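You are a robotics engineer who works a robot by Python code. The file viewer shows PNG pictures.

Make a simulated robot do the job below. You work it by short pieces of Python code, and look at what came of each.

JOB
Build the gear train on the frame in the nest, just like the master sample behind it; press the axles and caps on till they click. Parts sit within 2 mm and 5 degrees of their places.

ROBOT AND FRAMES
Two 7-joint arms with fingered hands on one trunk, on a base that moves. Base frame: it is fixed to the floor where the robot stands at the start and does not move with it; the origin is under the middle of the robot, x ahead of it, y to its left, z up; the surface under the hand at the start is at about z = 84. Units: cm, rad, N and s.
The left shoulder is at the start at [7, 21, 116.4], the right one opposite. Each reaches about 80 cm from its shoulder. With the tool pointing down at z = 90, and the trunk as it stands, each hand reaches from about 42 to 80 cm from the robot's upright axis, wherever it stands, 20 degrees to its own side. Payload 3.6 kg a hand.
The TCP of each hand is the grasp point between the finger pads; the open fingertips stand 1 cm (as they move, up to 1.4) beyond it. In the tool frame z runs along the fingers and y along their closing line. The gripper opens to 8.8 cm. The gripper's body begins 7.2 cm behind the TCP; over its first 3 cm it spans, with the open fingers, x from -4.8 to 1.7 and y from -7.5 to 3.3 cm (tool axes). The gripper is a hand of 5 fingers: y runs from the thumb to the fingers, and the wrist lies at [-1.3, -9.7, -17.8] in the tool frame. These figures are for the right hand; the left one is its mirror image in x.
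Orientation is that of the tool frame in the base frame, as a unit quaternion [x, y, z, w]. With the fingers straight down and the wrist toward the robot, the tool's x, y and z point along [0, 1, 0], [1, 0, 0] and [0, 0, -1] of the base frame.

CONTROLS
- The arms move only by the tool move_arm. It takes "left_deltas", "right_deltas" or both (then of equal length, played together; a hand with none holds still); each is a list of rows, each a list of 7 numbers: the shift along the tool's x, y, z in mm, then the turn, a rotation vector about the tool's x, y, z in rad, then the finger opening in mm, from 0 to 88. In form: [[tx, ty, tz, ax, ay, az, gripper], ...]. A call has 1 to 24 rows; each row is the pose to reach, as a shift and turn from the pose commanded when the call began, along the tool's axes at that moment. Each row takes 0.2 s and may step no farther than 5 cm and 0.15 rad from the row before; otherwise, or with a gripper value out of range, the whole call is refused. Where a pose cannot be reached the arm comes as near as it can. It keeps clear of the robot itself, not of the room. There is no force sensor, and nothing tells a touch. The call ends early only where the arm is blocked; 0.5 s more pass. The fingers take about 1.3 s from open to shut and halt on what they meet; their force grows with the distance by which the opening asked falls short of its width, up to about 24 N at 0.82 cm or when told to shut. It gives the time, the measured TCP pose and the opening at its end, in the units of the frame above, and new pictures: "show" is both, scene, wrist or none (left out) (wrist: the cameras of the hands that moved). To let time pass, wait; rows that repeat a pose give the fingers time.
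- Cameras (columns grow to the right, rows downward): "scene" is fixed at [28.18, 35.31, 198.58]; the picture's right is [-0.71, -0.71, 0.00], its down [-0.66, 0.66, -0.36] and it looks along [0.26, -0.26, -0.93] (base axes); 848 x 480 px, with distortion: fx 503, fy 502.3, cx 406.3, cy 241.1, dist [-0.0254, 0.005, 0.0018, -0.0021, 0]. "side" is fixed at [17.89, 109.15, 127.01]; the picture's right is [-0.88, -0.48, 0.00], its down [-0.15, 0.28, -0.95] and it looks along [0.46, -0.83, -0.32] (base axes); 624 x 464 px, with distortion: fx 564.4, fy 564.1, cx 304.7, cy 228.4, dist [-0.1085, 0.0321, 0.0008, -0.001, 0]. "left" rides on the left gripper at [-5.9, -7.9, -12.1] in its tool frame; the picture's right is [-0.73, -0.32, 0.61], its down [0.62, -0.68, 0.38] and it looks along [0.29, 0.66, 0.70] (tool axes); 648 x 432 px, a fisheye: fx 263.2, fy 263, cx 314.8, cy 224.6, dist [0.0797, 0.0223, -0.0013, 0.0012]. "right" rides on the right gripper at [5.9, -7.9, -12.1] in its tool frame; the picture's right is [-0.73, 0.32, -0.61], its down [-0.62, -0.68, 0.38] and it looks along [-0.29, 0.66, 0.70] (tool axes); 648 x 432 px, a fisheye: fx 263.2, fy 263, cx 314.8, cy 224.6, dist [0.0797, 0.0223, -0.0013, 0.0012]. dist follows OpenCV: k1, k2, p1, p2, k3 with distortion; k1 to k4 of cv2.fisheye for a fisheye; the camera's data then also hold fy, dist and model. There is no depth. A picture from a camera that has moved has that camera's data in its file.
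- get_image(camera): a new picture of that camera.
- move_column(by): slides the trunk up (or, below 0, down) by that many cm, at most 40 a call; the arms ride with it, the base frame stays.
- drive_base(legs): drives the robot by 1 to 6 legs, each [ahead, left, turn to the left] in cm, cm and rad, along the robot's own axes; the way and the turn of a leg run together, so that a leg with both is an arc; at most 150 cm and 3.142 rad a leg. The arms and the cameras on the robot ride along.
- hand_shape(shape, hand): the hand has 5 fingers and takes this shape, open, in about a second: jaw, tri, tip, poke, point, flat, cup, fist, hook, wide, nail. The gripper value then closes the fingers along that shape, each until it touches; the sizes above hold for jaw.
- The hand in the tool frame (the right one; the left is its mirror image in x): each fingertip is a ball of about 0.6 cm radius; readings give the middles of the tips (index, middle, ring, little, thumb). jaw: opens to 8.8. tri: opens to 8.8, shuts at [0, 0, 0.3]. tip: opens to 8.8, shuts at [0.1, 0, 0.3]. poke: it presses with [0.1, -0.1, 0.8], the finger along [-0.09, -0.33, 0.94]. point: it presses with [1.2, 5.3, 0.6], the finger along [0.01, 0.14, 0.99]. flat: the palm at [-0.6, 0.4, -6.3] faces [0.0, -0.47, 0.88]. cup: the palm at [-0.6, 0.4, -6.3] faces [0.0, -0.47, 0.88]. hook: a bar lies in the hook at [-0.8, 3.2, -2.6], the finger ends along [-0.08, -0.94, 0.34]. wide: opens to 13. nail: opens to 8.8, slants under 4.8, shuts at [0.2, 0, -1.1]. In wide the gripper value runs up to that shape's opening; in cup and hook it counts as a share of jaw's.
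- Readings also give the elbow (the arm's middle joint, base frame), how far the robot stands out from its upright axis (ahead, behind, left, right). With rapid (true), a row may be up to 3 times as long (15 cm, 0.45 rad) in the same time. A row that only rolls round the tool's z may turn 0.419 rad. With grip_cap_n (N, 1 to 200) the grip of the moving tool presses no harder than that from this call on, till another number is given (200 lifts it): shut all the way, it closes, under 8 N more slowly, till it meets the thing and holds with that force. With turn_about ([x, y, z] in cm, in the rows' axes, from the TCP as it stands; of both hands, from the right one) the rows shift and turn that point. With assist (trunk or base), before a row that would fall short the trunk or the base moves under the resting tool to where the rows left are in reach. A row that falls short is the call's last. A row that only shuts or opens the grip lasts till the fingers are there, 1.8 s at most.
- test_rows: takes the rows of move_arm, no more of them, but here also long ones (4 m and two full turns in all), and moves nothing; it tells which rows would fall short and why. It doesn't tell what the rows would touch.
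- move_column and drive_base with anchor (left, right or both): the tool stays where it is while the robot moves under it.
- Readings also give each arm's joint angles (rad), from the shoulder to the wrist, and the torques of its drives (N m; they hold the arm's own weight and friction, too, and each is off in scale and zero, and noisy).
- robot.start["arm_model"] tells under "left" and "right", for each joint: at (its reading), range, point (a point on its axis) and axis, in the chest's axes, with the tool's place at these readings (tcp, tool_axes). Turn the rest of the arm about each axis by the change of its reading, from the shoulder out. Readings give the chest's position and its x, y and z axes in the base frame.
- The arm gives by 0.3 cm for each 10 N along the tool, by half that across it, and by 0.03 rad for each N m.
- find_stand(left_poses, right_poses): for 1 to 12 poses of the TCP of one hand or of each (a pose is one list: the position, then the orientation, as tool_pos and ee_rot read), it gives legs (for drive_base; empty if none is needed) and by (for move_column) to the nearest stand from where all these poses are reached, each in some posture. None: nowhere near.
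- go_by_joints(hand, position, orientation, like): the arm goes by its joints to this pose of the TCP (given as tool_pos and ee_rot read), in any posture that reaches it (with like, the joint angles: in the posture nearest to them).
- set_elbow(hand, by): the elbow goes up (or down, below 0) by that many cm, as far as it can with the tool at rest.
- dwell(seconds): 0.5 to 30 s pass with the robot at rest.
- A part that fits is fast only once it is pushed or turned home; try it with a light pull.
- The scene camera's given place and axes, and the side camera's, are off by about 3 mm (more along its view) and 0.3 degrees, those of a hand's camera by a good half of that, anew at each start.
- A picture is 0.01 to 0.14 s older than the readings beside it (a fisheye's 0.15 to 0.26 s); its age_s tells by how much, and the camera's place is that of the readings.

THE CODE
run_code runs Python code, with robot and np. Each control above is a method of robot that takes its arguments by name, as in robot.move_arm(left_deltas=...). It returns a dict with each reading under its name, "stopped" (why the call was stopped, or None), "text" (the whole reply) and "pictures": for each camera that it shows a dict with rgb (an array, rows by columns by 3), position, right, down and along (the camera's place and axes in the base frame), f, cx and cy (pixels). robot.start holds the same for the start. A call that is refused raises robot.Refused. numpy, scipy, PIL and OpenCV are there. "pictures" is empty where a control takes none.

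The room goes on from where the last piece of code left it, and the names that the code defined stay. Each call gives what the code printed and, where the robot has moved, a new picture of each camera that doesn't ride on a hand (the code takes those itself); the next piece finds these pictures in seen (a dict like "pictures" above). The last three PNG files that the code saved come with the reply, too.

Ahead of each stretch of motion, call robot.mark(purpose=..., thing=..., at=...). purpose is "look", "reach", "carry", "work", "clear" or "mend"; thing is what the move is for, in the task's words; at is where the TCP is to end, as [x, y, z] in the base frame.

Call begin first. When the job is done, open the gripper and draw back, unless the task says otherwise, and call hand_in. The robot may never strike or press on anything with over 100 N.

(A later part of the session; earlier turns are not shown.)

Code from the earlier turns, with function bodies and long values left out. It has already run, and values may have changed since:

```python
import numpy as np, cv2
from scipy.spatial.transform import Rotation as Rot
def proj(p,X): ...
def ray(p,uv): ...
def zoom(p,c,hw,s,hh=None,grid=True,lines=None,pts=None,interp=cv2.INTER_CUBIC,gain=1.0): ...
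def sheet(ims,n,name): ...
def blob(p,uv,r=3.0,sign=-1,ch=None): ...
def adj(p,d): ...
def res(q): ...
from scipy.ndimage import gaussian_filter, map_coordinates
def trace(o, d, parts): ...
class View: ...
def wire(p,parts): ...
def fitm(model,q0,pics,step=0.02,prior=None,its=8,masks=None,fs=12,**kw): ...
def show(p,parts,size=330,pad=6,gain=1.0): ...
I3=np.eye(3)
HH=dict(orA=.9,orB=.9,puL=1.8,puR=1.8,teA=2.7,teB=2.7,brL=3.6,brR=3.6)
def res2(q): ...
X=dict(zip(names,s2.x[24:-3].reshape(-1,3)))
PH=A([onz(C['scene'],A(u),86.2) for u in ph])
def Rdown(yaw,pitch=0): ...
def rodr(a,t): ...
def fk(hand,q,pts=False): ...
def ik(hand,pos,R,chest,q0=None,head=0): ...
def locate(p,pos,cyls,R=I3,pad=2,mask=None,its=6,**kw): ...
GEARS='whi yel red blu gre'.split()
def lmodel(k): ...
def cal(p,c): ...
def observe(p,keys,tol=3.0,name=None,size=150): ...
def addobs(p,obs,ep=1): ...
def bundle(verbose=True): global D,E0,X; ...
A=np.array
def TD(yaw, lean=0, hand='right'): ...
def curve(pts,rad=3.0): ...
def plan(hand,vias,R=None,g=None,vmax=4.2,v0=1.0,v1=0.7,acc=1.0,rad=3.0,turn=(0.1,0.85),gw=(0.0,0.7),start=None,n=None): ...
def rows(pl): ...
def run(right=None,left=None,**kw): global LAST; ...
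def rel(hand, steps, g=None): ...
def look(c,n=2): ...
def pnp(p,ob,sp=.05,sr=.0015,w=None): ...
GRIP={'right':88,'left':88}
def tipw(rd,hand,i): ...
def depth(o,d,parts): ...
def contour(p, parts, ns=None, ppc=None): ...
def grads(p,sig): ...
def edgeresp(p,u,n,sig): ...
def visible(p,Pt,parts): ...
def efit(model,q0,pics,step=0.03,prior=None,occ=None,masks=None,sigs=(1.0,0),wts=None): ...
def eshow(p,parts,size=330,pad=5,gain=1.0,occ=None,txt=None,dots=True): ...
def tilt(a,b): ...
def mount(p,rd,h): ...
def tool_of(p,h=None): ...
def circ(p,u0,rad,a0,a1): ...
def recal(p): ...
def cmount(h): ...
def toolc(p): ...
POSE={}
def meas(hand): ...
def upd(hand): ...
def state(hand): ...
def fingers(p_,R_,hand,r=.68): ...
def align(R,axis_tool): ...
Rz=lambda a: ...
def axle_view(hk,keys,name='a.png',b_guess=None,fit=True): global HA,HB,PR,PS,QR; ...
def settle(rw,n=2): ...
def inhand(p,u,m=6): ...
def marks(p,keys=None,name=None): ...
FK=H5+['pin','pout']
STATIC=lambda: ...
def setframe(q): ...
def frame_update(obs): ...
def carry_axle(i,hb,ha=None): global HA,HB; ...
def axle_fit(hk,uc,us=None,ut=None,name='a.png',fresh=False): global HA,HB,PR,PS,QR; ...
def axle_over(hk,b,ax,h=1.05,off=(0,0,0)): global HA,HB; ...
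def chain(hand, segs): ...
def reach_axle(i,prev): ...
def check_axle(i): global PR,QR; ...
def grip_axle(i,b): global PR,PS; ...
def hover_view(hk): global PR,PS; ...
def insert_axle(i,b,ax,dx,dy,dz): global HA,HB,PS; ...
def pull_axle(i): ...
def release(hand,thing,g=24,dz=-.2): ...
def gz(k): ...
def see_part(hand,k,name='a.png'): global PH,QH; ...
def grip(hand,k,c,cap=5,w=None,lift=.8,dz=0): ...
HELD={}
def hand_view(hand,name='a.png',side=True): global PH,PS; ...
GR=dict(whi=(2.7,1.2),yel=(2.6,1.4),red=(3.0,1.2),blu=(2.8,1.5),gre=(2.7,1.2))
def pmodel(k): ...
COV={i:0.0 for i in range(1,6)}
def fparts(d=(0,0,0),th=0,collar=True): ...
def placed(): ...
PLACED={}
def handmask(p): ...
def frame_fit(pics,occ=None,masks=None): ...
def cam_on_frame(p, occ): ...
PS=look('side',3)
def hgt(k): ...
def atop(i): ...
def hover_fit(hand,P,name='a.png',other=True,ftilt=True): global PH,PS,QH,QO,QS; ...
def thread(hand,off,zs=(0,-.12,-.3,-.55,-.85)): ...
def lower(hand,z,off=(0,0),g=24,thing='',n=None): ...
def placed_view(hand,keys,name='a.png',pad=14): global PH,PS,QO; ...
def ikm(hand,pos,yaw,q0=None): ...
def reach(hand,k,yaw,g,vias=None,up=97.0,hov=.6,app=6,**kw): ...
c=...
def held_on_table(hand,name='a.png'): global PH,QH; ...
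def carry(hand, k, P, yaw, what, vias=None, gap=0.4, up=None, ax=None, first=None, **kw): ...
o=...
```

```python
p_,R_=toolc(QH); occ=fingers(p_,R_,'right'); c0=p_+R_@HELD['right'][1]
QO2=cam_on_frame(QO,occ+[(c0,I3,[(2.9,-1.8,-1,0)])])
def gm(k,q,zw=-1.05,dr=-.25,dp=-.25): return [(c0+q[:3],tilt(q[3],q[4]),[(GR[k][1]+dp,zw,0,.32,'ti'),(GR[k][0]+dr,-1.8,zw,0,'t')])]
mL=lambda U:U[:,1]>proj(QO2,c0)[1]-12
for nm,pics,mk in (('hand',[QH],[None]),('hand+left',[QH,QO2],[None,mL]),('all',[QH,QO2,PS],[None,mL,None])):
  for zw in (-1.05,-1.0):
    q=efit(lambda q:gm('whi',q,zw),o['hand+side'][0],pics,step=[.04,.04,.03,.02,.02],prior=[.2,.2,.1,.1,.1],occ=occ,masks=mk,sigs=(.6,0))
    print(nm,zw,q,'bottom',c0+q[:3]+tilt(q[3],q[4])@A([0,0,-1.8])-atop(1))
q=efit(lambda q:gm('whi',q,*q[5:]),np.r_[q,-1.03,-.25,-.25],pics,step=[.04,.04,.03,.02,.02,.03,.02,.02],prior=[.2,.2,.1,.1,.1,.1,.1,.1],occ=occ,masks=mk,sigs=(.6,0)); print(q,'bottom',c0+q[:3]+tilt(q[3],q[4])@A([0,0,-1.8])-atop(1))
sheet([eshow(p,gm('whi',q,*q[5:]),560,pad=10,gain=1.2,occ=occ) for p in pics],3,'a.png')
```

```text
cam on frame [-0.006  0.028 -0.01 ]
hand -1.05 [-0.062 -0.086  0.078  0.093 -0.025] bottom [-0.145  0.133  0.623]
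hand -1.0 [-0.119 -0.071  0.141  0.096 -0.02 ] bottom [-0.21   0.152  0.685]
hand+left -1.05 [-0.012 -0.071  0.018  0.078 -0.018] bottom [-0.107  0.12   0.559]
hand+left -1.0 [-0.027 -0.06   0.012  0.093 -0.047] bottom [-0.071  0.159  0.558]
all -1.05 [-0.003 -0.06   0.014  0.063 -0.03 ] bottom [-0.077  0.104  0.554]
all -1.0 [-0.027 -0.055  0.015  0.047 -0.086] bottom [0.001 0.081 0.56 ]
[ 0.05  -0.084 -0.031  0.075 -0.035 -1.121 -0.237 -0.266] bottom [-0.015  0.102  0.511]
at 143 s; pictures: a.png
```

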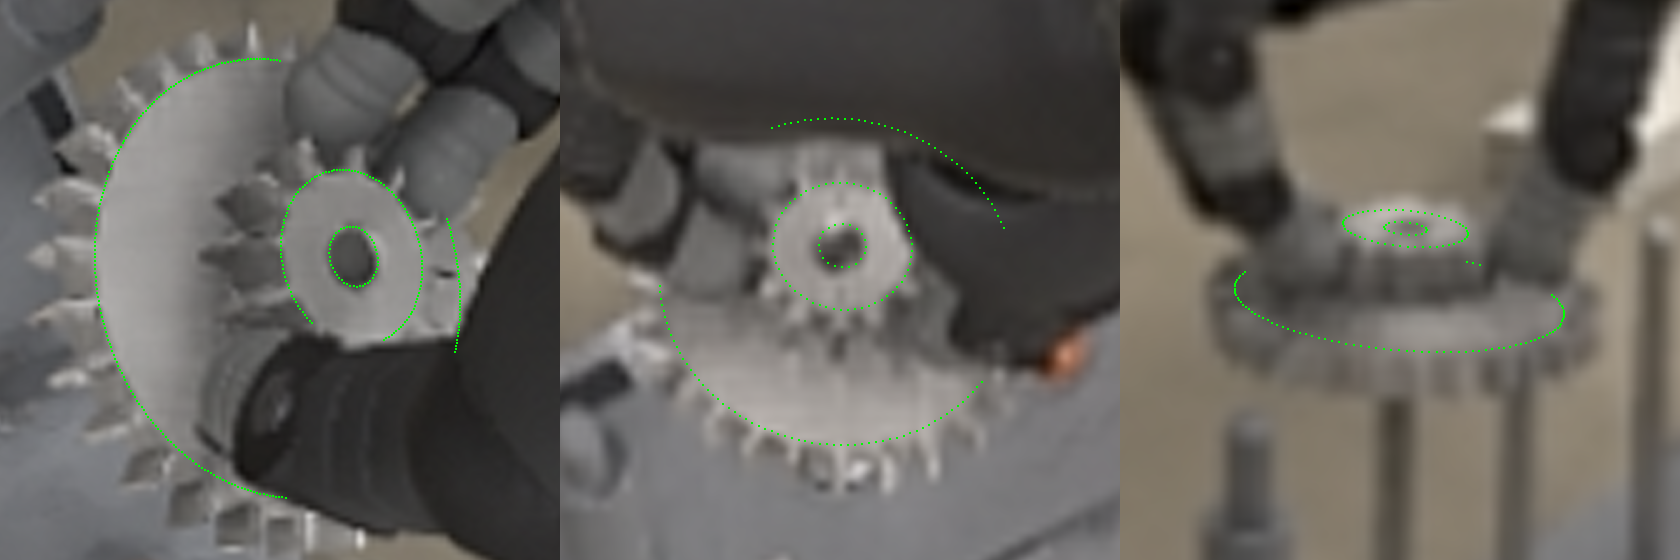

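```python
def pmodel(k):
    if k in HH: return [(.7,-HH[k],0,.32)]
    if k in('c1','c2'): return [(.78,-1.35,0,0)]
    return [(GR[k][1]-.255,-1.1,0,.32,'ti'),(GR[k][0]-.245,-1.8,-1.1,0,'t')]
AXT={}
def level(hand,b,tl,P,gap=.25,n=3,dyaw=0,zs=(),k=None):
    # b: bottom centre of the held part, tl: its tilt; ends with it upright, gap over P
    k=k or HELD[hand][0]; p_,R_=meas(hand); Rp=tilt(*tl); Rc=Rz(dyaw)@Rp.T
    HELD[hand]=(k,R_.T@(b+Rp@A([0,0,hgt(k)])-p_)); AXT[hand]=R_.T@Rp[:,2]
    rv=Rot.from_matrix(Rc).as_rotvec(); out=[]; bt=A(P)+[0,0,gap]
    for f in np.arange(1,n+1)/n:
        Rf=Rot.from_rotvec(rv*f).as_matrix(); out.append((b+(bt-b)*f+Rf@(p_-b),Rf@R_,GRIP[hand]))
    e=out[-1]
    out+=[(e[0]+[0,0,z],e[1],e[2]) for z in zs]
    run(**{hand:settle(rows(((p_,R_),out)),2 if not len(zs) else 1)})
def hover_fit(hand,P,name='a.png',other=True,pt=.06,useo=True):
    global PH,PS,QH,QS,QO
    k,ct=HELD[hand][:2]; PH=look(hand,3); PS=look('side',3); p_,R_=toolc(PH); occ=fingers(p_,R_,hand)
    body=lambda c:[(c,I3,pmodel(k)+([(GR[k][0]+.25,-1.85,-1.1,0)] if k in GEARS else []))]
    QH=cam_on_frame(PH,occ+body(p_+R_@ct)); p_,R_=toolc(QH); POSE[hand]=(p_,R_); occ=fingers(p_,R_,hand)
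    c0=p_+R_@ct; h=hgt(k); a=R_@AXT.get(hand,R_.T@A([0,0,1.])); q0=A([0,0,0,-a[1],a[0]])
    m=lambda q:[(c0+q[:3],tilt(q[3],q[4]),pmodel(k))]
    out={}; sets=[('hand',[QH]),('hand+side',[QH,PS])]
    if other:
        oc='left' if hand=='right' else 'right'; QO=look(oc,3); ob=marks(QO,[j for j in X if j not in FK]); 
        if len(ob)>2: QO=pnp(QO,ob)
        QO=cam_on_frame(QO,occ+body(c0))
        if useo: sets.append(('all',[QH,PS,QO]))
    for nm,pics in sets:
        mk=[None,None,lambda U:U[:,1]>proj(QO,c0)[1]-12][:len(pics)]
        q=efit(m,q0,pics,step=[.04,.04,.03,.02,.02],prior=[.2,.2,.05,pt,pt],occ=occ,masks=mk,sigs=(1.0,.5,0))
        b=c0+q[:3]+tilt(q[3],q[4])@A([0,0,-h]); out[nm]=(q,b)
        print(nm,'q',q,'bottom-rod top',b-P,'top in tool',R_.T@(c0+q[:3]-p_))
    rod=[(A(P),I3,[(.3,-3,-.3,0,'s')])]
    ims=[eshow(QH,m(out['hand'][0])+rod,560,pad=10,gain=1.3,occ=occ),eshow(PS,m(q)+rod,560,pad=6,gain=1.4,occ=occ)]
    if other: ims.append(eshow(QO,m(q)+rod,560,pad=6,gain=1.4,occ=occ))
    sheet(ims,3,name)
    return out
level('right',atop(1)+[-.04,.11,.53],(.075,-.033),atop(1),gap=.25)
o=hover_fit('right',atop(1))
```

```text
Traceback (most recent call last):
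  File "code102", line 39, in <module>
    level('right',atop(1)+[-.04,.11,.53],(.075,-.033),atop(1),gap=.25)
    ~~~~~^^^^^^^^^^^^^^^^^^^^^^^^^^^^^^^^^^^^^^^^^^^^^^^^^^^^^^^^^^^^^
  File "code102", line 8, in level
    k=k or HELD[hand][0]; p_,R_=meas(hand); Rp=tilt(*tl); Rc=Rz(dyaw)@Rp.T
                                                             ~~^^^^^^
  File "code34", line 15, in <lambda>
    Rz=lambda a:tilt(-a[1],a[0])
                      ~^^^
TypeError: 'int' object is not subscriptable
at 143 s; pictures: none, as the robot has not moved
```

```python
Yaw=lambda deg:Rot.from_rotvec([0,0,np.radians(deg)]).as_matrix()
def level(hand,b,tl,P,gap=.25,n=3,dyaw=0,zs=(),k=None):
    # b: bottom centre of the held part, tl: its tilt; ends with it upright, gap over P
    k=k or HELD[hand][0]; p_,R_=meas(hand); Rp=tilt(*tl); Rc=Yaw(dyaw)@Rp.T
    HELD[hand]=(k,R_.T@(b+Rp@A([0,0,hgt(k)])-p_)); AXT[hand]=R_.T@Rp[:,2]
    rv=Rot.from_matrix(Rc).as_rotvec(); out=[]; bt=A(P)+[0,0,gap]
    for f in np.arange(1,n+1)/n:
        Rf=Rot.from_rotvec(rv*f).as_matrix(); out.append((b+(bt-b)*f+Rf@(p_-b),Rf@R_,GRIP[hand]))
    e=out[-1]
    out+=[(e[0]+[0,0,z],e[1],e[2]) for z in zs]
    run(**{hand:settle(rows(((p_,R_),out)),2 if not len(zs) else 1)})
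print(POSE['right'][0])
level('right',atop(1)+[-.04,.11,.53],(.075,-.033),atop(1),gap=.25)
o=hover_fit('right',atop(1))
```

```text
[55.078 29.148 95.318]
t144.3 right pos [55.309 28.938 95.121] rd [55.33, 28.89, 95.07] yaw 27.8 z [-0.023 -0.074 -0.997] open 2.23 tips [0.74, 1.59, 0.4] [-0.62, 1.65, 0.27] [0.1, -1.82, 0.15] q [1.609, 0.028, -1.878, 1.721, 0.935, -1.222, 1.511] tq [14.19, 0.34, 6.33, -1.14, -0.24, 0.16, 0.42] chest [11.71, 11.59, 122.13] 
 cam on frame [-0.079 -0.032 -0.021]
 pnp left [-0.01   0.007 -0.04   0.009 -0.036 -0.086] rms 0.08 5
 cam on frame [0.002 0.003 0.021]
hand q [-0.02  -0.013  0.027  0.005  0.004] bottom-rod top [ 0.014 -0.236  0.374] top in tool [-0.174  0.004 -0.063]
hand+side q [ 0.024 -0.019 -0.042  0.003 -0.003] bottom-rod top [ 0.071 -0.245  0.306] top in tool [-0.196  0.044  0.005]
all q [ 0.028 -0.011 -0.049  0.    -0.001] bottom-rod top [ 0.07  -0.241  0.298] top in tool [-0.19   0.052  0.011]
at 144 s; pictures: scene, side, a.png
```

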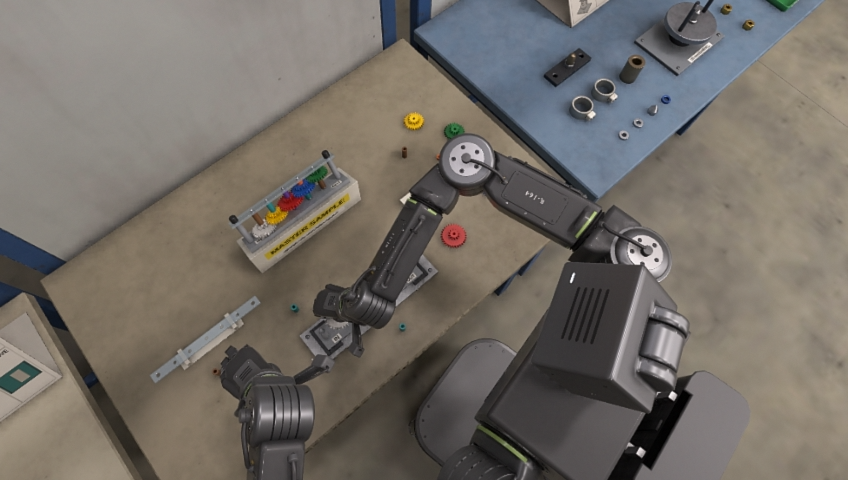

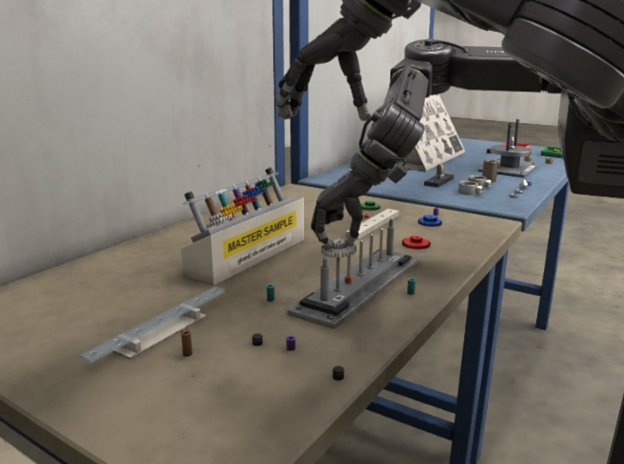

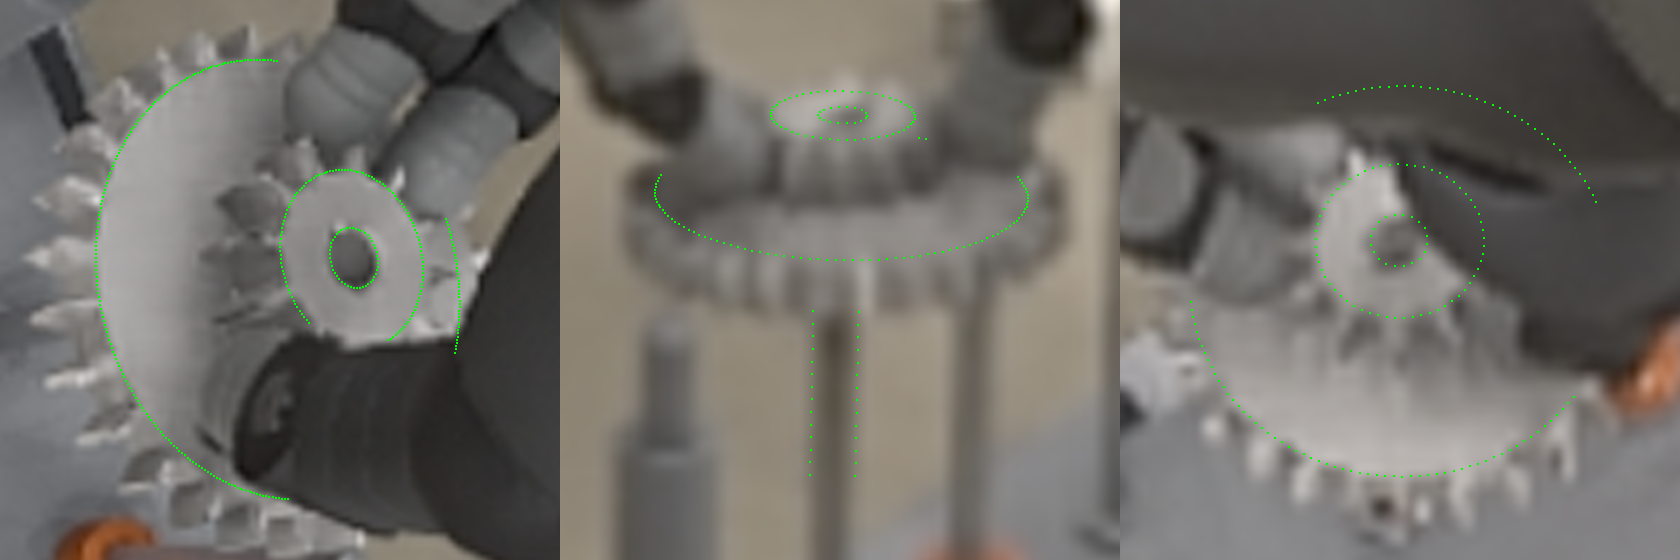

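```python
HELD['right']=('whi',A([-0.19,0.045,0.0]))
thread('right',[.06,-.24],zs=(0,-.05,-.2,-.4,-.65,-.95))
o=hover_fit('right',atop(1))
```

```text
t145.9 right pos [55.299 29.229 94.102] rd [55.27, 29.15, 94.09] yaw 27.9 z [-0.024 -0.075 -0.997] open 2.24 tips [0.74, 1.59, 0.4] [-0.62, 1.65, 0.27] [0.01, -1.8, 0.18] q [1.588, 0.017, -1.888, 1.703, 0.915, -1.215, 1.517] tq [13.44, 1.25, 5.55, -0.9, -0.37, 0.05, 0.47] chest [11.72, 11.6, 122.13] 
 cam on frame [-0.158 -0.029  0.103]
 pnp left [-0.004  0.013 -0.045  0.045 -0.048 -0.052] rms 0.05 5
 cam on frame [-0.065  0.021 -0.001]
hand q [-0.055  0.014  0.098  0.011  0.007] bottom-rod top [-0.061  0.106 -0.514] top in tool [-0.157 -0.003 -0.098]
hand+side q [ 0.018 -0.001 -0.022  0.023 -0.018] bottom-rod top [ 0.057  0.111 -0.633] top in tool [-0.198  0.062  0.021]
all q [ 0.     0.017  0.001  0.012 -0.011] bottom-rod top [ 0.025  0.11  -0.611] top in tool [-0.175  0.053 -0.002]
at 146 s; pictures: scene, side, a.png
```

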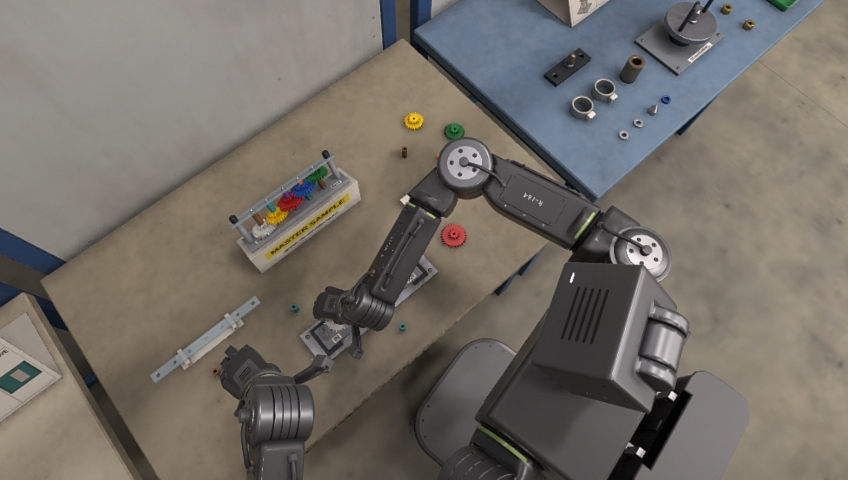

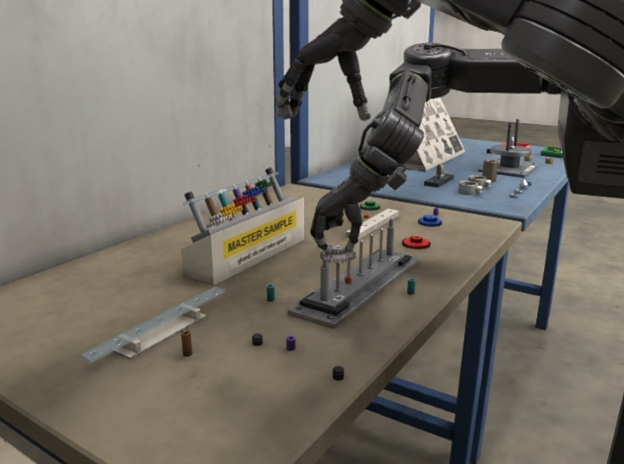

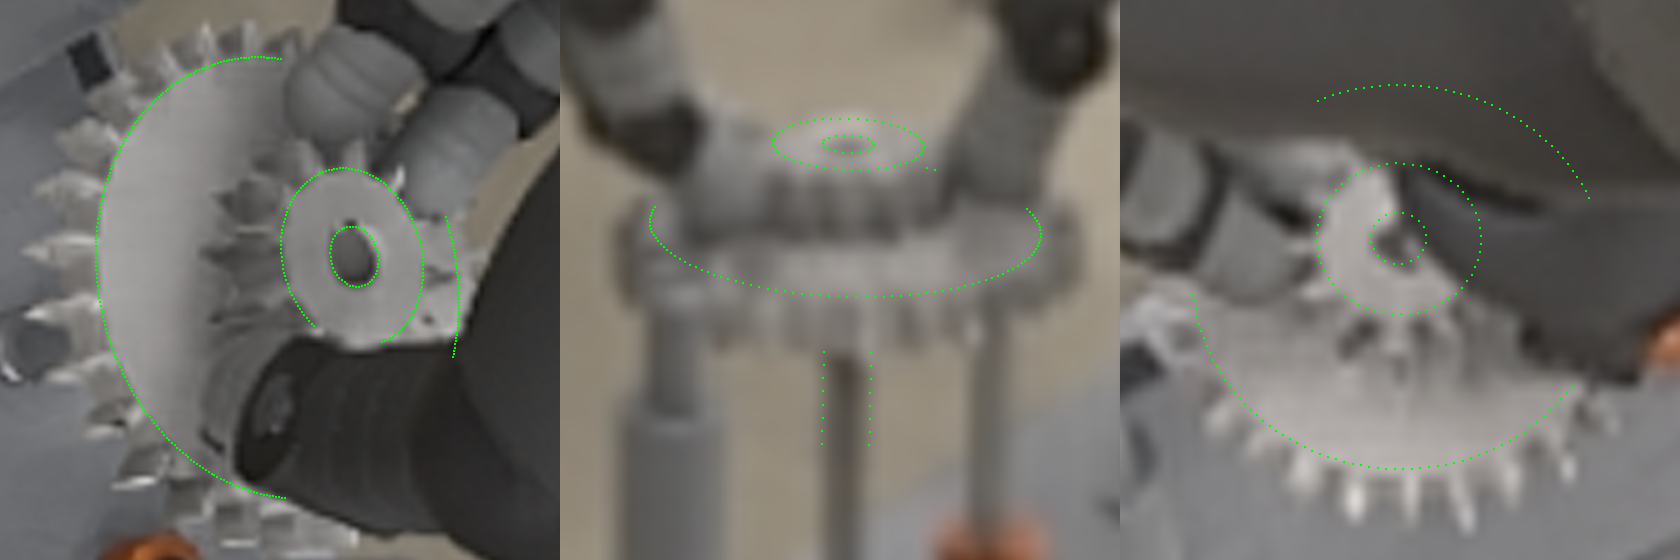

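```python
lower('right',89.1,(.02,.09))
PH=look('right'); PS=look('side'); QO=look('left')
sheet([zoom(PH,(300,260),130,2.2,125,grid=False,gain=1.2),zoom(PS,(345,260),50,5.6,50,grid=False,gain=1.4),zoom(QO,proj(QO,atop(1)-[0,0,3]),50,5.6,50,grid=False,gain=1.4)],3,'a.png')
```

```text
t147.9 right pos [55.246 29.114 89.113] rd [55.28, 29.11, 89.07] yaw 27.8 z [-0.025 -0.074 -0.997] open 2.27 tips [0.83, 1.59, 0.3] [-0.84, 1.56, 0.23] [0.01, -1.8, 0.18] q [1.497, -0.005, -1.962, 1.642, 0.815, -1.157, 1.557] tq [13.64, 1.03, 5.06, -0.3, -0.23, -0.23, 0.46] chest [11.63, 11.54, 122.04]
at 148 s; pictures: scene, side, a.png
```

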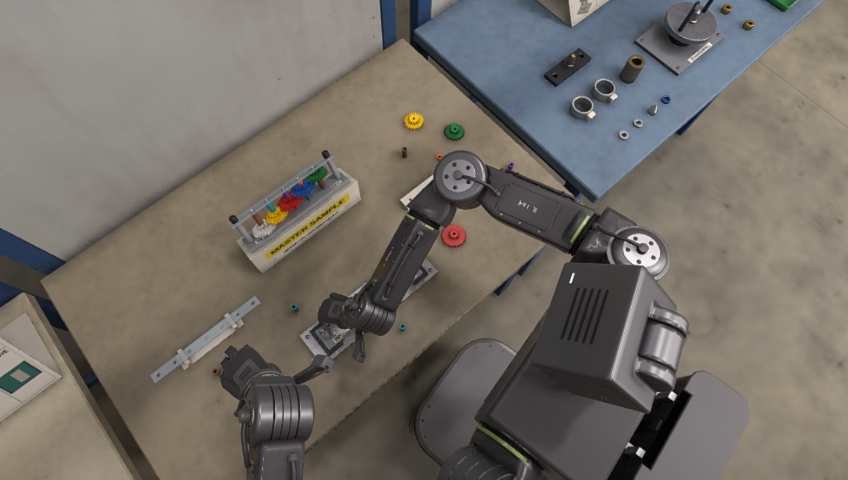

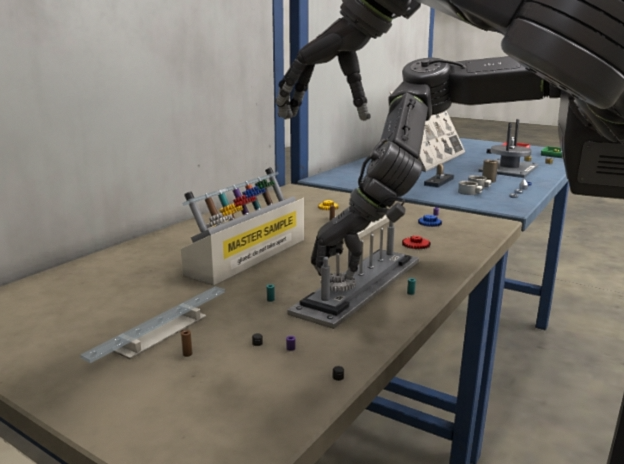

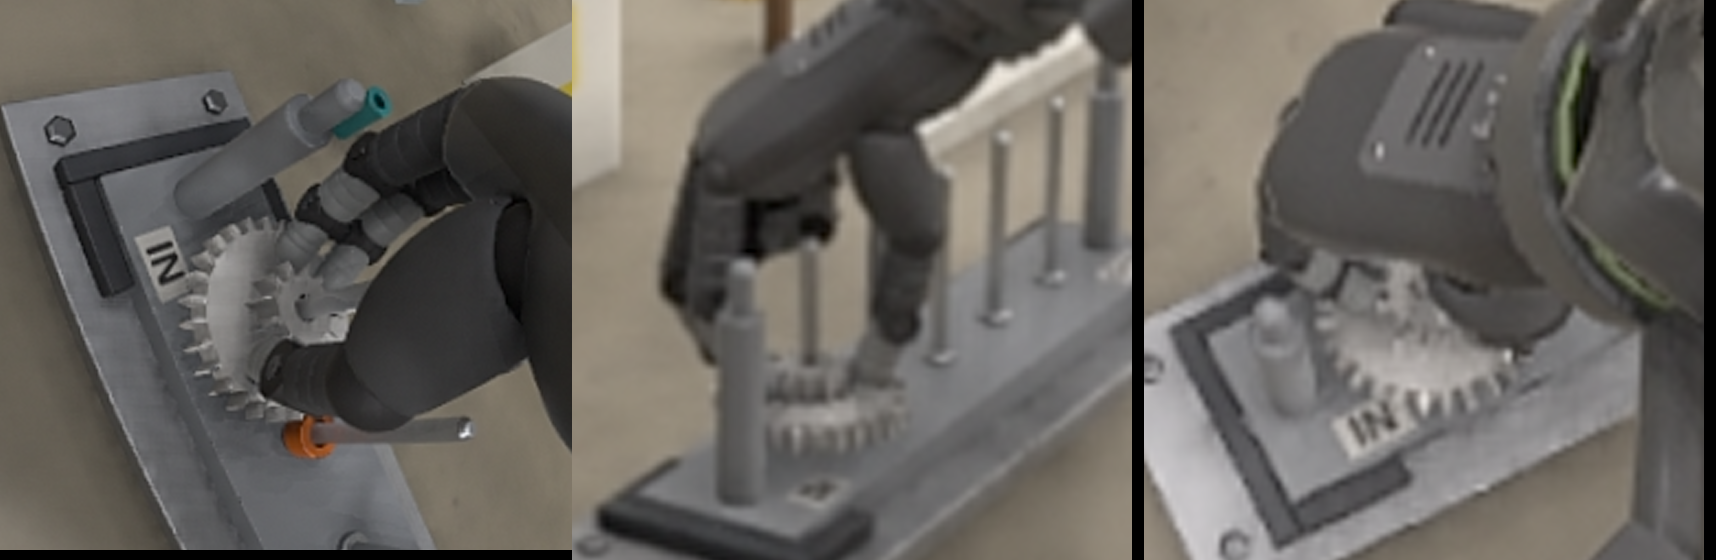

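```python
def release(hand,thing,g=24,dz=-.1,g0=None):
    p0=meas(hand)[0]; robot.mark(purpose='clear',thing=thing,at=[float(p0[0]),float(p0[1]),96.0])
    g0=g0 if g0 is not None else g*.4
    run(**{hand:rel(hand,[[0,0,dz],[0,0,dz*1.3],[0,0,dz]],[g0,(g0+g)/2,g])})
    HELD.pop(hand,None); AXT.pop(hand,None)
release('right','white gear on axle 1',g=35,dz=-.25,g0=23)
PLACED['whi']=(1,.2); COV[1]=2.0
placed_view('right',['whi'],pad=8)
```

```text
t149.6 right pos [55.214 29.151 88.685] rd [55.15, 29.17, 88.59] yaw 27.9 z [-0.024 -0.074 -0.997] open 3.39 tips [0.74, 2.29, 0.27] [-0.75, 2.25, 0.46] [0.07, -2.43, 0.19] q [1.491, -0.009, -1.965, 1.635, 0.81, -1.155, 1.559] tq [13.61, 0.28, 5.52, -0.52, -0.28, 0.03, 0.48] chest [11.64, 11.52, 122.05]
at 150 s; pictures: scene, side, a.png
```

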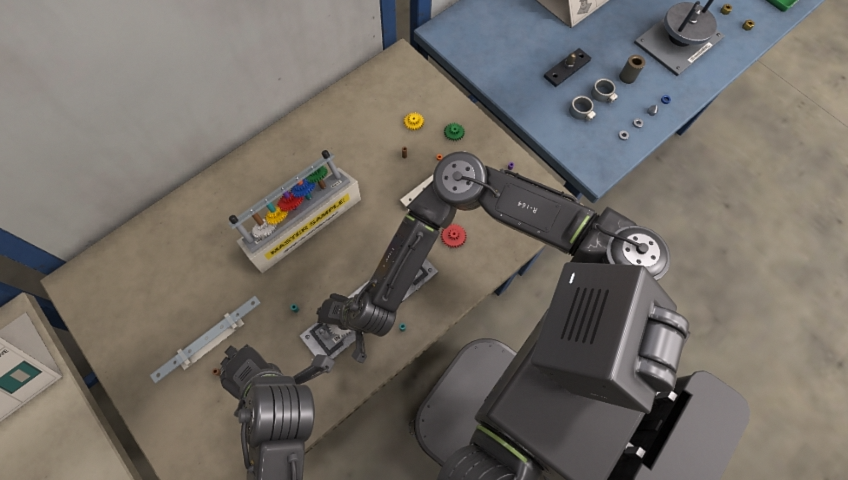

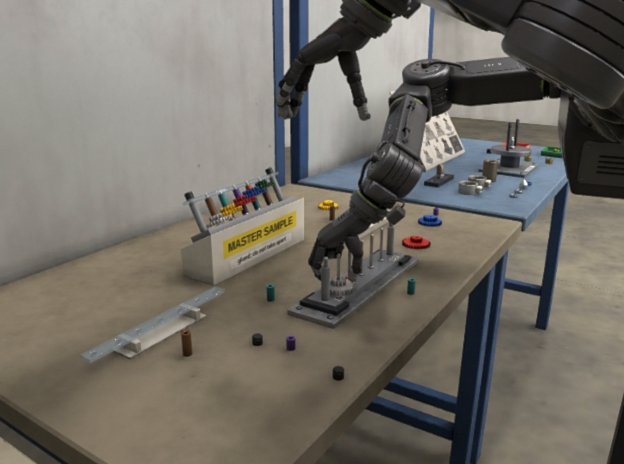

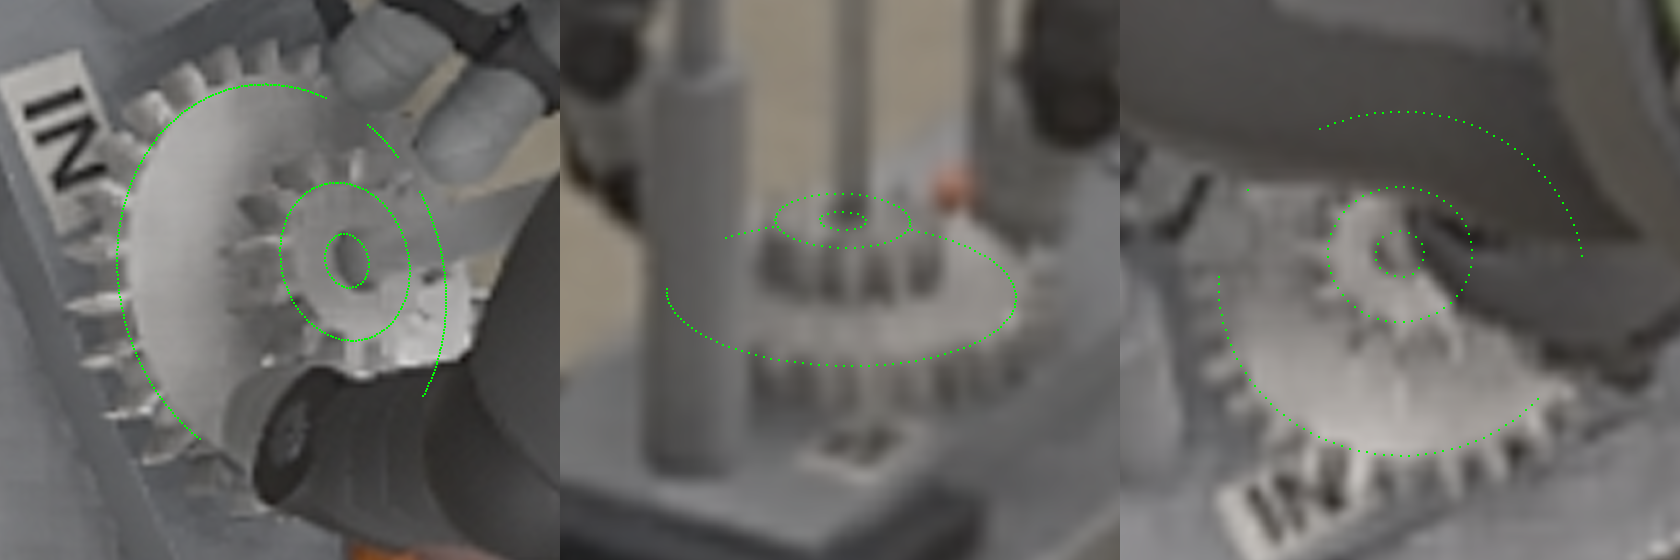

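```python
if reach('right','yel',4,44,vias=[[62,1,97]],hov=.7):
    c=see_part('right','yel')
    QO=look('left',4); ob=marks(QO,[j for j in X if j not in FK]); QO=pnp(QO,ob); PS=look('side',4); PC=look('scene',4)
    for nm,pics in (('left',[QO]),('scene',[PC]),('all',[QO,PS,PC])): print(nm,frame_fit(pics))
    sheet([zoom(QO,proj(QO,X['h1']+[0,-1,2]),36,10,36,grid=False,gain=1.2),zoom(PS,proj(PS,X['h1']+[0,-1,2]),36,10,36,grid=False,gain=1.3)],2,'b.png')
```

```text
22 rows
t154.9 right pos [ 82.27  -21.715  86.684] rd [82.3, -21.8, 86.75] yaw 4.1 z [-0.003 -0.002 -1.   ] open 4.32 tips [0.8, 2.64, 0.25] [-0.75, 2.81, 0.26] [0.03, -2.92, 0.12] q [1.417, 0.792, -1.974, 0.895, 1.669, -0.468, 0.227] tq [15.45, 2.4, 3.9, -1.99, 0.09, 0.54, 0.46] chest [11.71, 11.32, 121.65] 
yel [ 82.367 -21.568  85.933] map [ 82.491 -21.78   85.933] in tool [0.084 0.125 0.707] []
 pnp left [0.022 0.022 0.006 0.207 0.008 0.123] rms 0.08 5
left [-0.038 -0.105  0.003]
scene [-0.036 -0.08   0.004]
all [-0.048 -0.09   0.005]
at 155 s; pictures: scene, side, a.png, b.png
```

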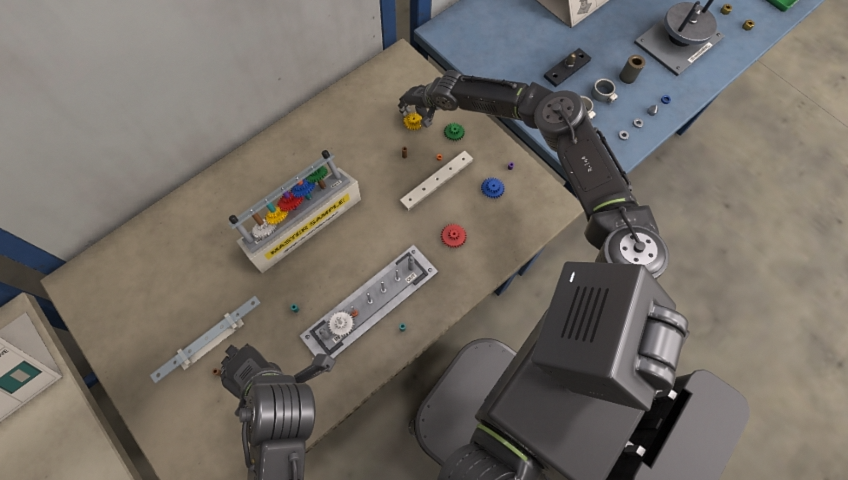

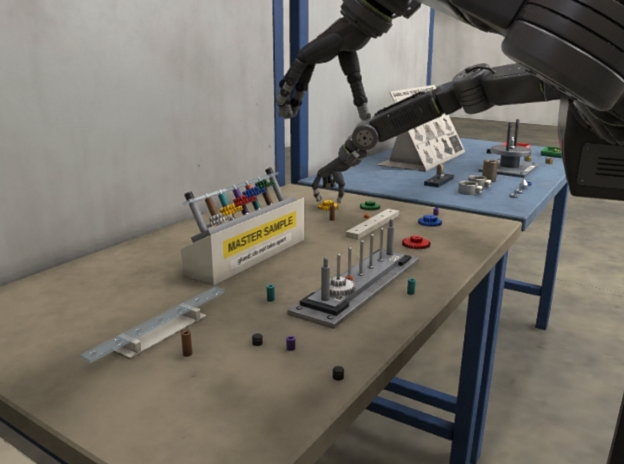

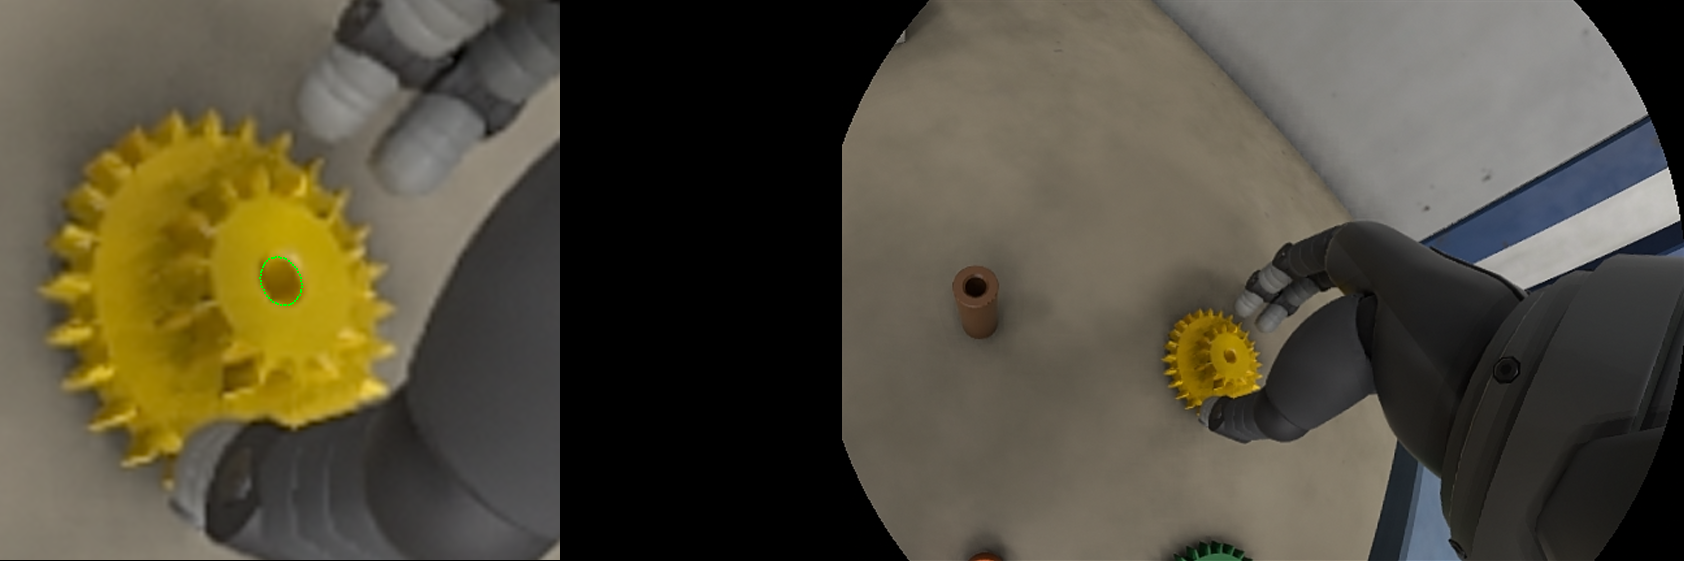

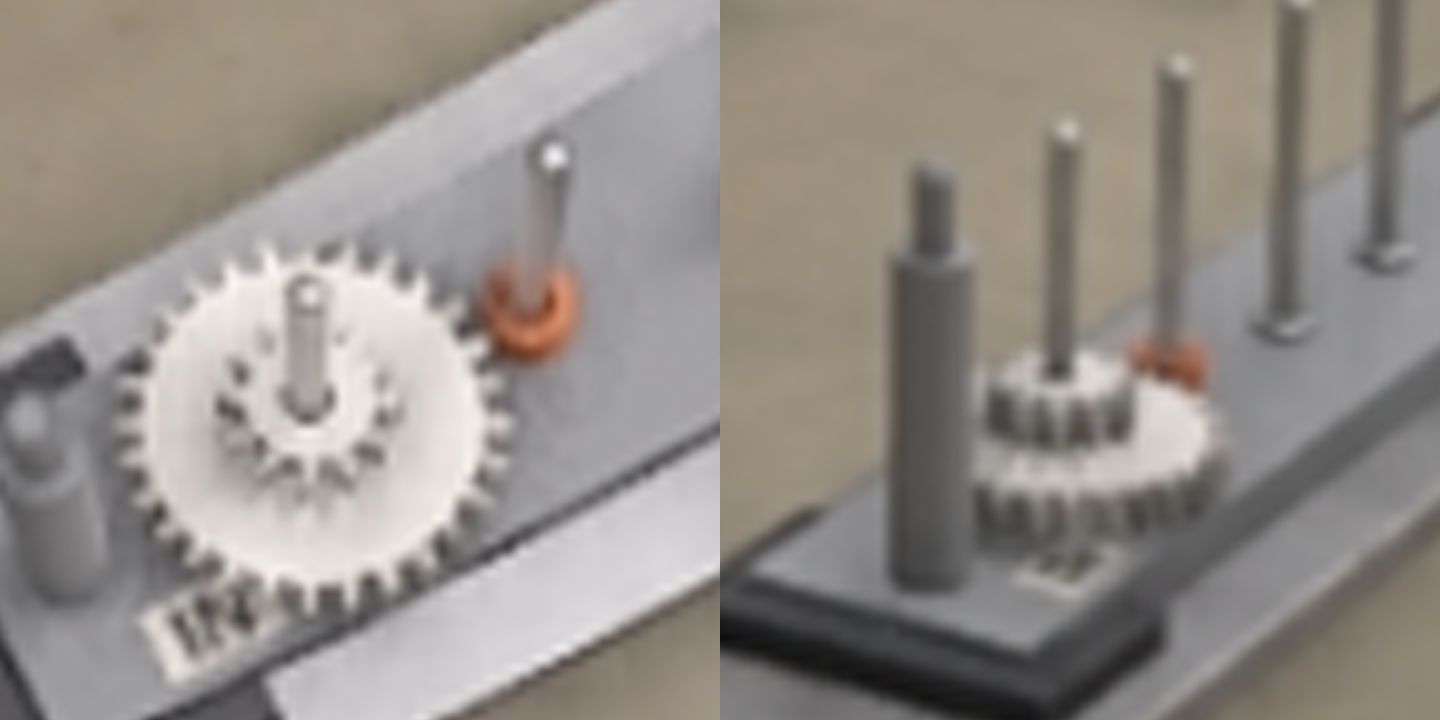

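```python
def gear_fit(p,k,c0,occ,tl=False,pz=.15):
    m=lambda q:[(c0+q[:3],tilt(*q[3:5]) if tl else I3,pmodel(k))]
    q=efit(m,np.zeros(5 if tl else 3),[p],step=[.04,.04,.04,.02,.02][:5 if tl else 3],prior=[.2,.2,pz,.06,.06][:5 if tl else 3],occ=occ,sigs=(1.0,.5,0))
    return c0+q[:3],q,m(q)
def ring(p,c,Rg,r,z,n=720):
    a=np.arange(n)*2*np.pi/n; P=c+np.c_[r*np.cos(a),r*np.sin(a),z+0*a]@Rg.T; u=proj(p,P)
    im=p['rgb'].astype(np.float32); return a,P,u,np.stack([map_coordinates(im[...,j],[u[:,1],u[:,0]],order=1,mode='nearest') for j in range(3)],-1)
def polar(p,c,Rg,z,r0,r1,n=1440,dr=.008):
    return A([ring(p,c,Rg,r,z,n)[3] for r in np.arange(r1,r0,-dr)])
p_,R_=toolc(QH); occ=fingers(p_,R_,'right')
c2,q,mm=gear_fit(QH,'yel',c,occ); print(c2,'in tool',R_.T@(c2-p_))
c3,q,_=gear_fit(QH,'yel',c,occ,tl=True); print(c3,q)
ims=[polar(QH,c2,I3,-1.45,2.1,3.1),polar(QH,c2,I3,-.45,.9,1.9)]
sheet([np.clip(i,0,255).astype(np.uint8) for i in ims],1,'b.png')
sheet([eshow(QH,mm,800,pad=14,gain=1.2,occ=occ)],1,'a.png')
```

```text
[ 82.418 -21.534  86.036] in tool [0.113 0.179 0.603]
[ 82.517 -21.611  85.793] [ 0.15  -0.043 -0.14  -0.013 -0.044]
at 155 s; pictures: b.png, a.png
```

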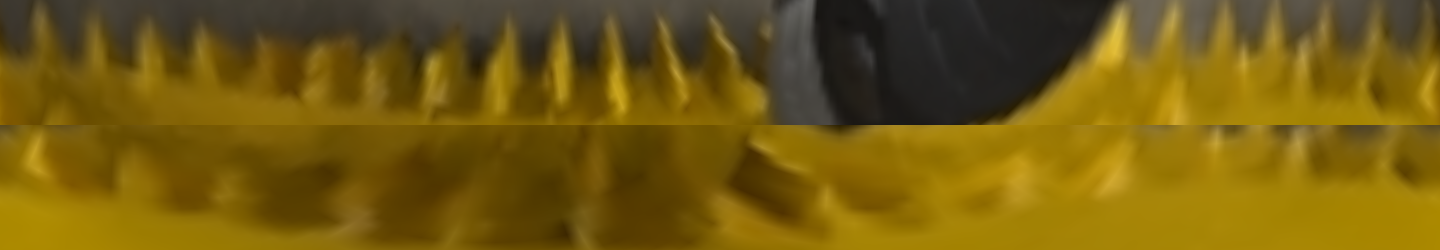

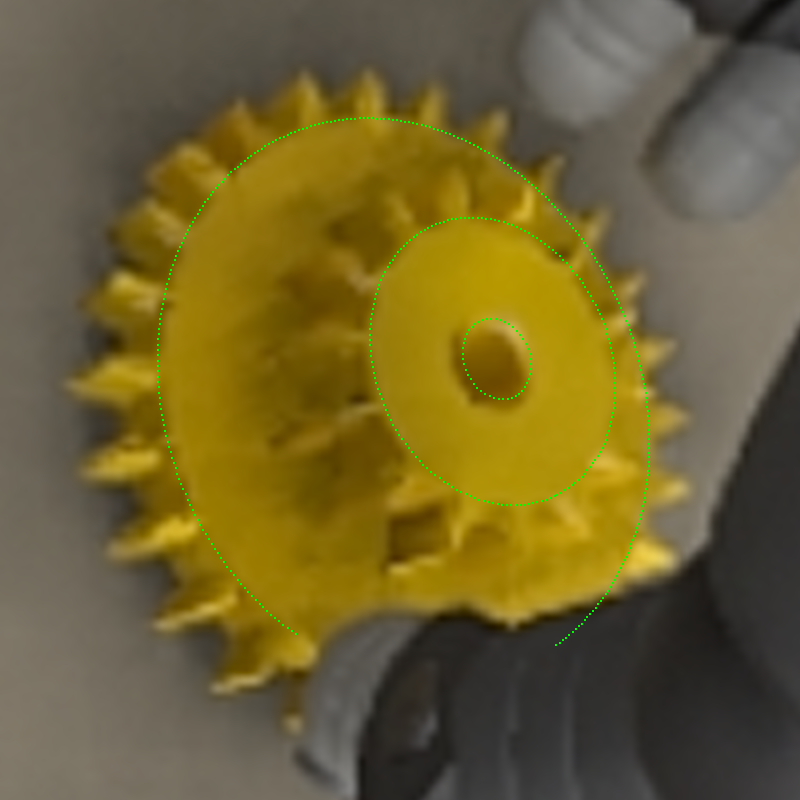

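```python
src=r'''
TP=dict(w0=.17,w1=.03,ht=.22,rf=.17,ra=.2)
def gear_pieces(k,ph,php=None,tp=None):
    tp=tp or TP; out=[]; a=np.arange(40)*2*np.pi/40
    for j,(Rp,z0,z1,p0) in enumerate(((GR[k][0],-1.8,-1.1,ph),(GR[k][1],-.9,0,php))):
        r0=Rp-.25; zz=z0 if j==0 else -1.1
        out.append(np.vstack([np.c_[r0*np.cos(a),r0*np.sin(a),z+0*a] for z in(zz,z1)]))
        if p0 is None: continue
        N=int(round(Rp*10)); zm=(z0+z1)/2; hh=(z1-z0)/2; r1=Rp+tp['ra']; ht=tp['ht']+hh-.35
        T=[(r0-.02,0,z0),(r0-.02,0,z1)]+[(r0-.02,s*tp['w0'],zm+t*(hh-tp['rf'])) for s in(-1,1) for t in(-1,1)]+[(r1,0,zm+t*ht) for t in(-1,1)]+[(r1,s*tp['w1'],zm+t*max(ht-.05,0)) for s in(-1,1) for t in(-1,1)]
        T=A(T)
        for i in range(N):
            b=p0+2*np.pi*i/N; c_,s_=np.cos(b),np.sin(b); out.append(T@A([[c_,s_,0],[-s_,c_,0],[0,0,1]]))
    return out
def rend(p,pieces,box,ss=4,sig=.8):
    x0,y0,w,h=box; im=np.zeros((h*ss,w*ss),np.uint8); n=np.cumsum([0]+[len(q) for q in pieces]); U=proj(p,np.vstack(pieces))
    U=np.round(((U-[x0,y0]+.5)*ss-.5)*16).astype(np.int32)
    for i in range(len(pieces)): cv2.fillConvexPoly(im,cv2.convexHull(U[n[i]:n[i+1]]),255,cv2.LINE_AA,4)
    return gaussian_filter(im.reshape(h,ss,w,ss).mean((1,3))/255,sig)
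def gearness(im,k):
    im=im.astype(float)+6; r,g,b=im[...,0],im[...,1],im[...,2]
    if k=='yel': s=np.minimum(r,g*1.2)-1.35*b; n=np.maximum(r,40)
    if k=='red': s=r-1.35*np.maximum(g,b); n=np.maximum(r,30)
    if k=='blu': s=b-1.12*r; n=np.maximum(b,30)
    if k=='gre': s=g-1.08*np.maximum(r,b*.95); n=np.maximum(g,30)
    return np.clip(s/n,0,None)
def sil_prep(p,k,c,Rg,occ,extra=None):
    P=c+np.vstack(gear_pieces(k,0,0))@Rg.T; U=proj(p,P); x0,y0=np.floor(U.min(0)-6).astype(int); x1,y1=np.ceil(U.max(0)+6).astype(int)
    H,W=p['rgb'].shape[:2]; x0=max(x0,0);y0=max(y0,0);x1=min(x1,W);y1=min(y1,H)
    box=(x0,y0,x1-x0,y1-y0); s=gearness(p['rgb'][y0:y1,x0:x1],k)
    body=rend(p,[c+q@Rg.T for q in gear_pieces(k,None)],box); ok=body<.9
    full=np.percentile(s[body>.95],60); al=np.clip(s/(full*.92),0,1)
    yy,xx=np.mgrid[y0:y1,x0:x1]; d=ray(p,np.c_[xx.ravel(),yy.ravel()].astype(float))
    hid=(depth(p['position'],d,occ)<np.linalg.norm(c-p['position'])+1.5).reshape(s.shape) if occ else np.zeros(s.shape,bool)
    if extra is not None: hid|=extra(xx,yy)
    hid=cv2.dilate(hid.astype(np.uint8),np.ones((5,5),np.uint8))>0
    return box,al,~hid
def thumbmask(p):
    # the ball of the thumb as the hand's own camera sees it
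    return lambda xx,yy:(((xx if p['cam']=='right' else 629.6-xx)-385)/62.)**2+((yy-295)/66.)**2<1
def sil_fit(pics,k,c,tl,ph=None,occ=None,extras=None,prior=(.3,.3,.1,.08,.08),shape=False,name=None):
    N=int(round(GR[k][0]*10)); Rg=tilt(*tl); S=[sil_prep(p,k,c,Rg,occ,e) for p,e in zip(pics,extras or [thumbmask(p) if i==0 else None for i,p in enumerate(pics)])]
    keys=list(TP)
    def pcs(q):
        tp=dict(zip(keys,q[6:])) if len(q)>6 else TP; Rg=tilt(q[3],q[4]); return [c+q[:3]+x@Rg.T for x in gear_pieces(k,q[5],None,tp)]
    q0=np.r_[0,0,0,tl,0]; pr=np.r_[prior,100]
    def f(q):
        P=pcs(q); return np.concatenate([((rend(p,P,b)-al)*ok).ravel()/.25 for p,(b,al,ok) in zip(pics,S)]+[4*(q[:6]-q0)/pr])
    if ph is None:
        g=np.arange(10)*2*np.pi/N/10; ph=g[np.argmin([(f(np.r_[q0[:5],x])**2).sum() for x in g])]
    q0[5]=ph; q=q0.copy(); st=A([.02,.02,.02,.01,.01,.008])
    if shape: q=np.r_[q,[TP[x] for x in keys]]; st=np.r_[st,[.02]*len(keys)]
    for it in range(8):
        r=f(q); J=A([(f(q+e*st)-f(q-e*st))/2 for e in np.eye(len(q))]).T; w=1/np.sqrt(1+r*r)
        dq=-np.linalg.solve(J.T@(J*w[:,None])+1e-2*np.eye(len(q)),J.T@(w*r)); q=q+dq*st
        if np.abs(dq).max()<.08: break
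    if name:
        ims=[]
        for p,(b,al,ok) in zip(pics,S):
            m=rend(p,pcs(q),b); im=np.stack([al,m,np.where(ok,0,.5)],-1); s=600/max(im.shape[:2]); ims.append(cv2.resize((im*255).astype(np.uint8),None,fx=s,fy=s,interpolation=cv2.INTER_LINEAR))
        sheet(ims,len(ims),name)
    return c+q[:3],q
'''
open('lib9.py','w').write(src); exec(src)
cc,q=sil_fit([QH],'yel',c,(0,0),occ=occ,prior=(.3,.3,.03,.002,.002),shape=True,name='a.png'); print(cc,q)
```

```text
[ 82.472 -21.579  85.933] [ 0.105 -0.012  0.     0.     0.     0.005  0.345  0.05   0.304  0.133  0.199]
at 155 s; pictures: a.png
```

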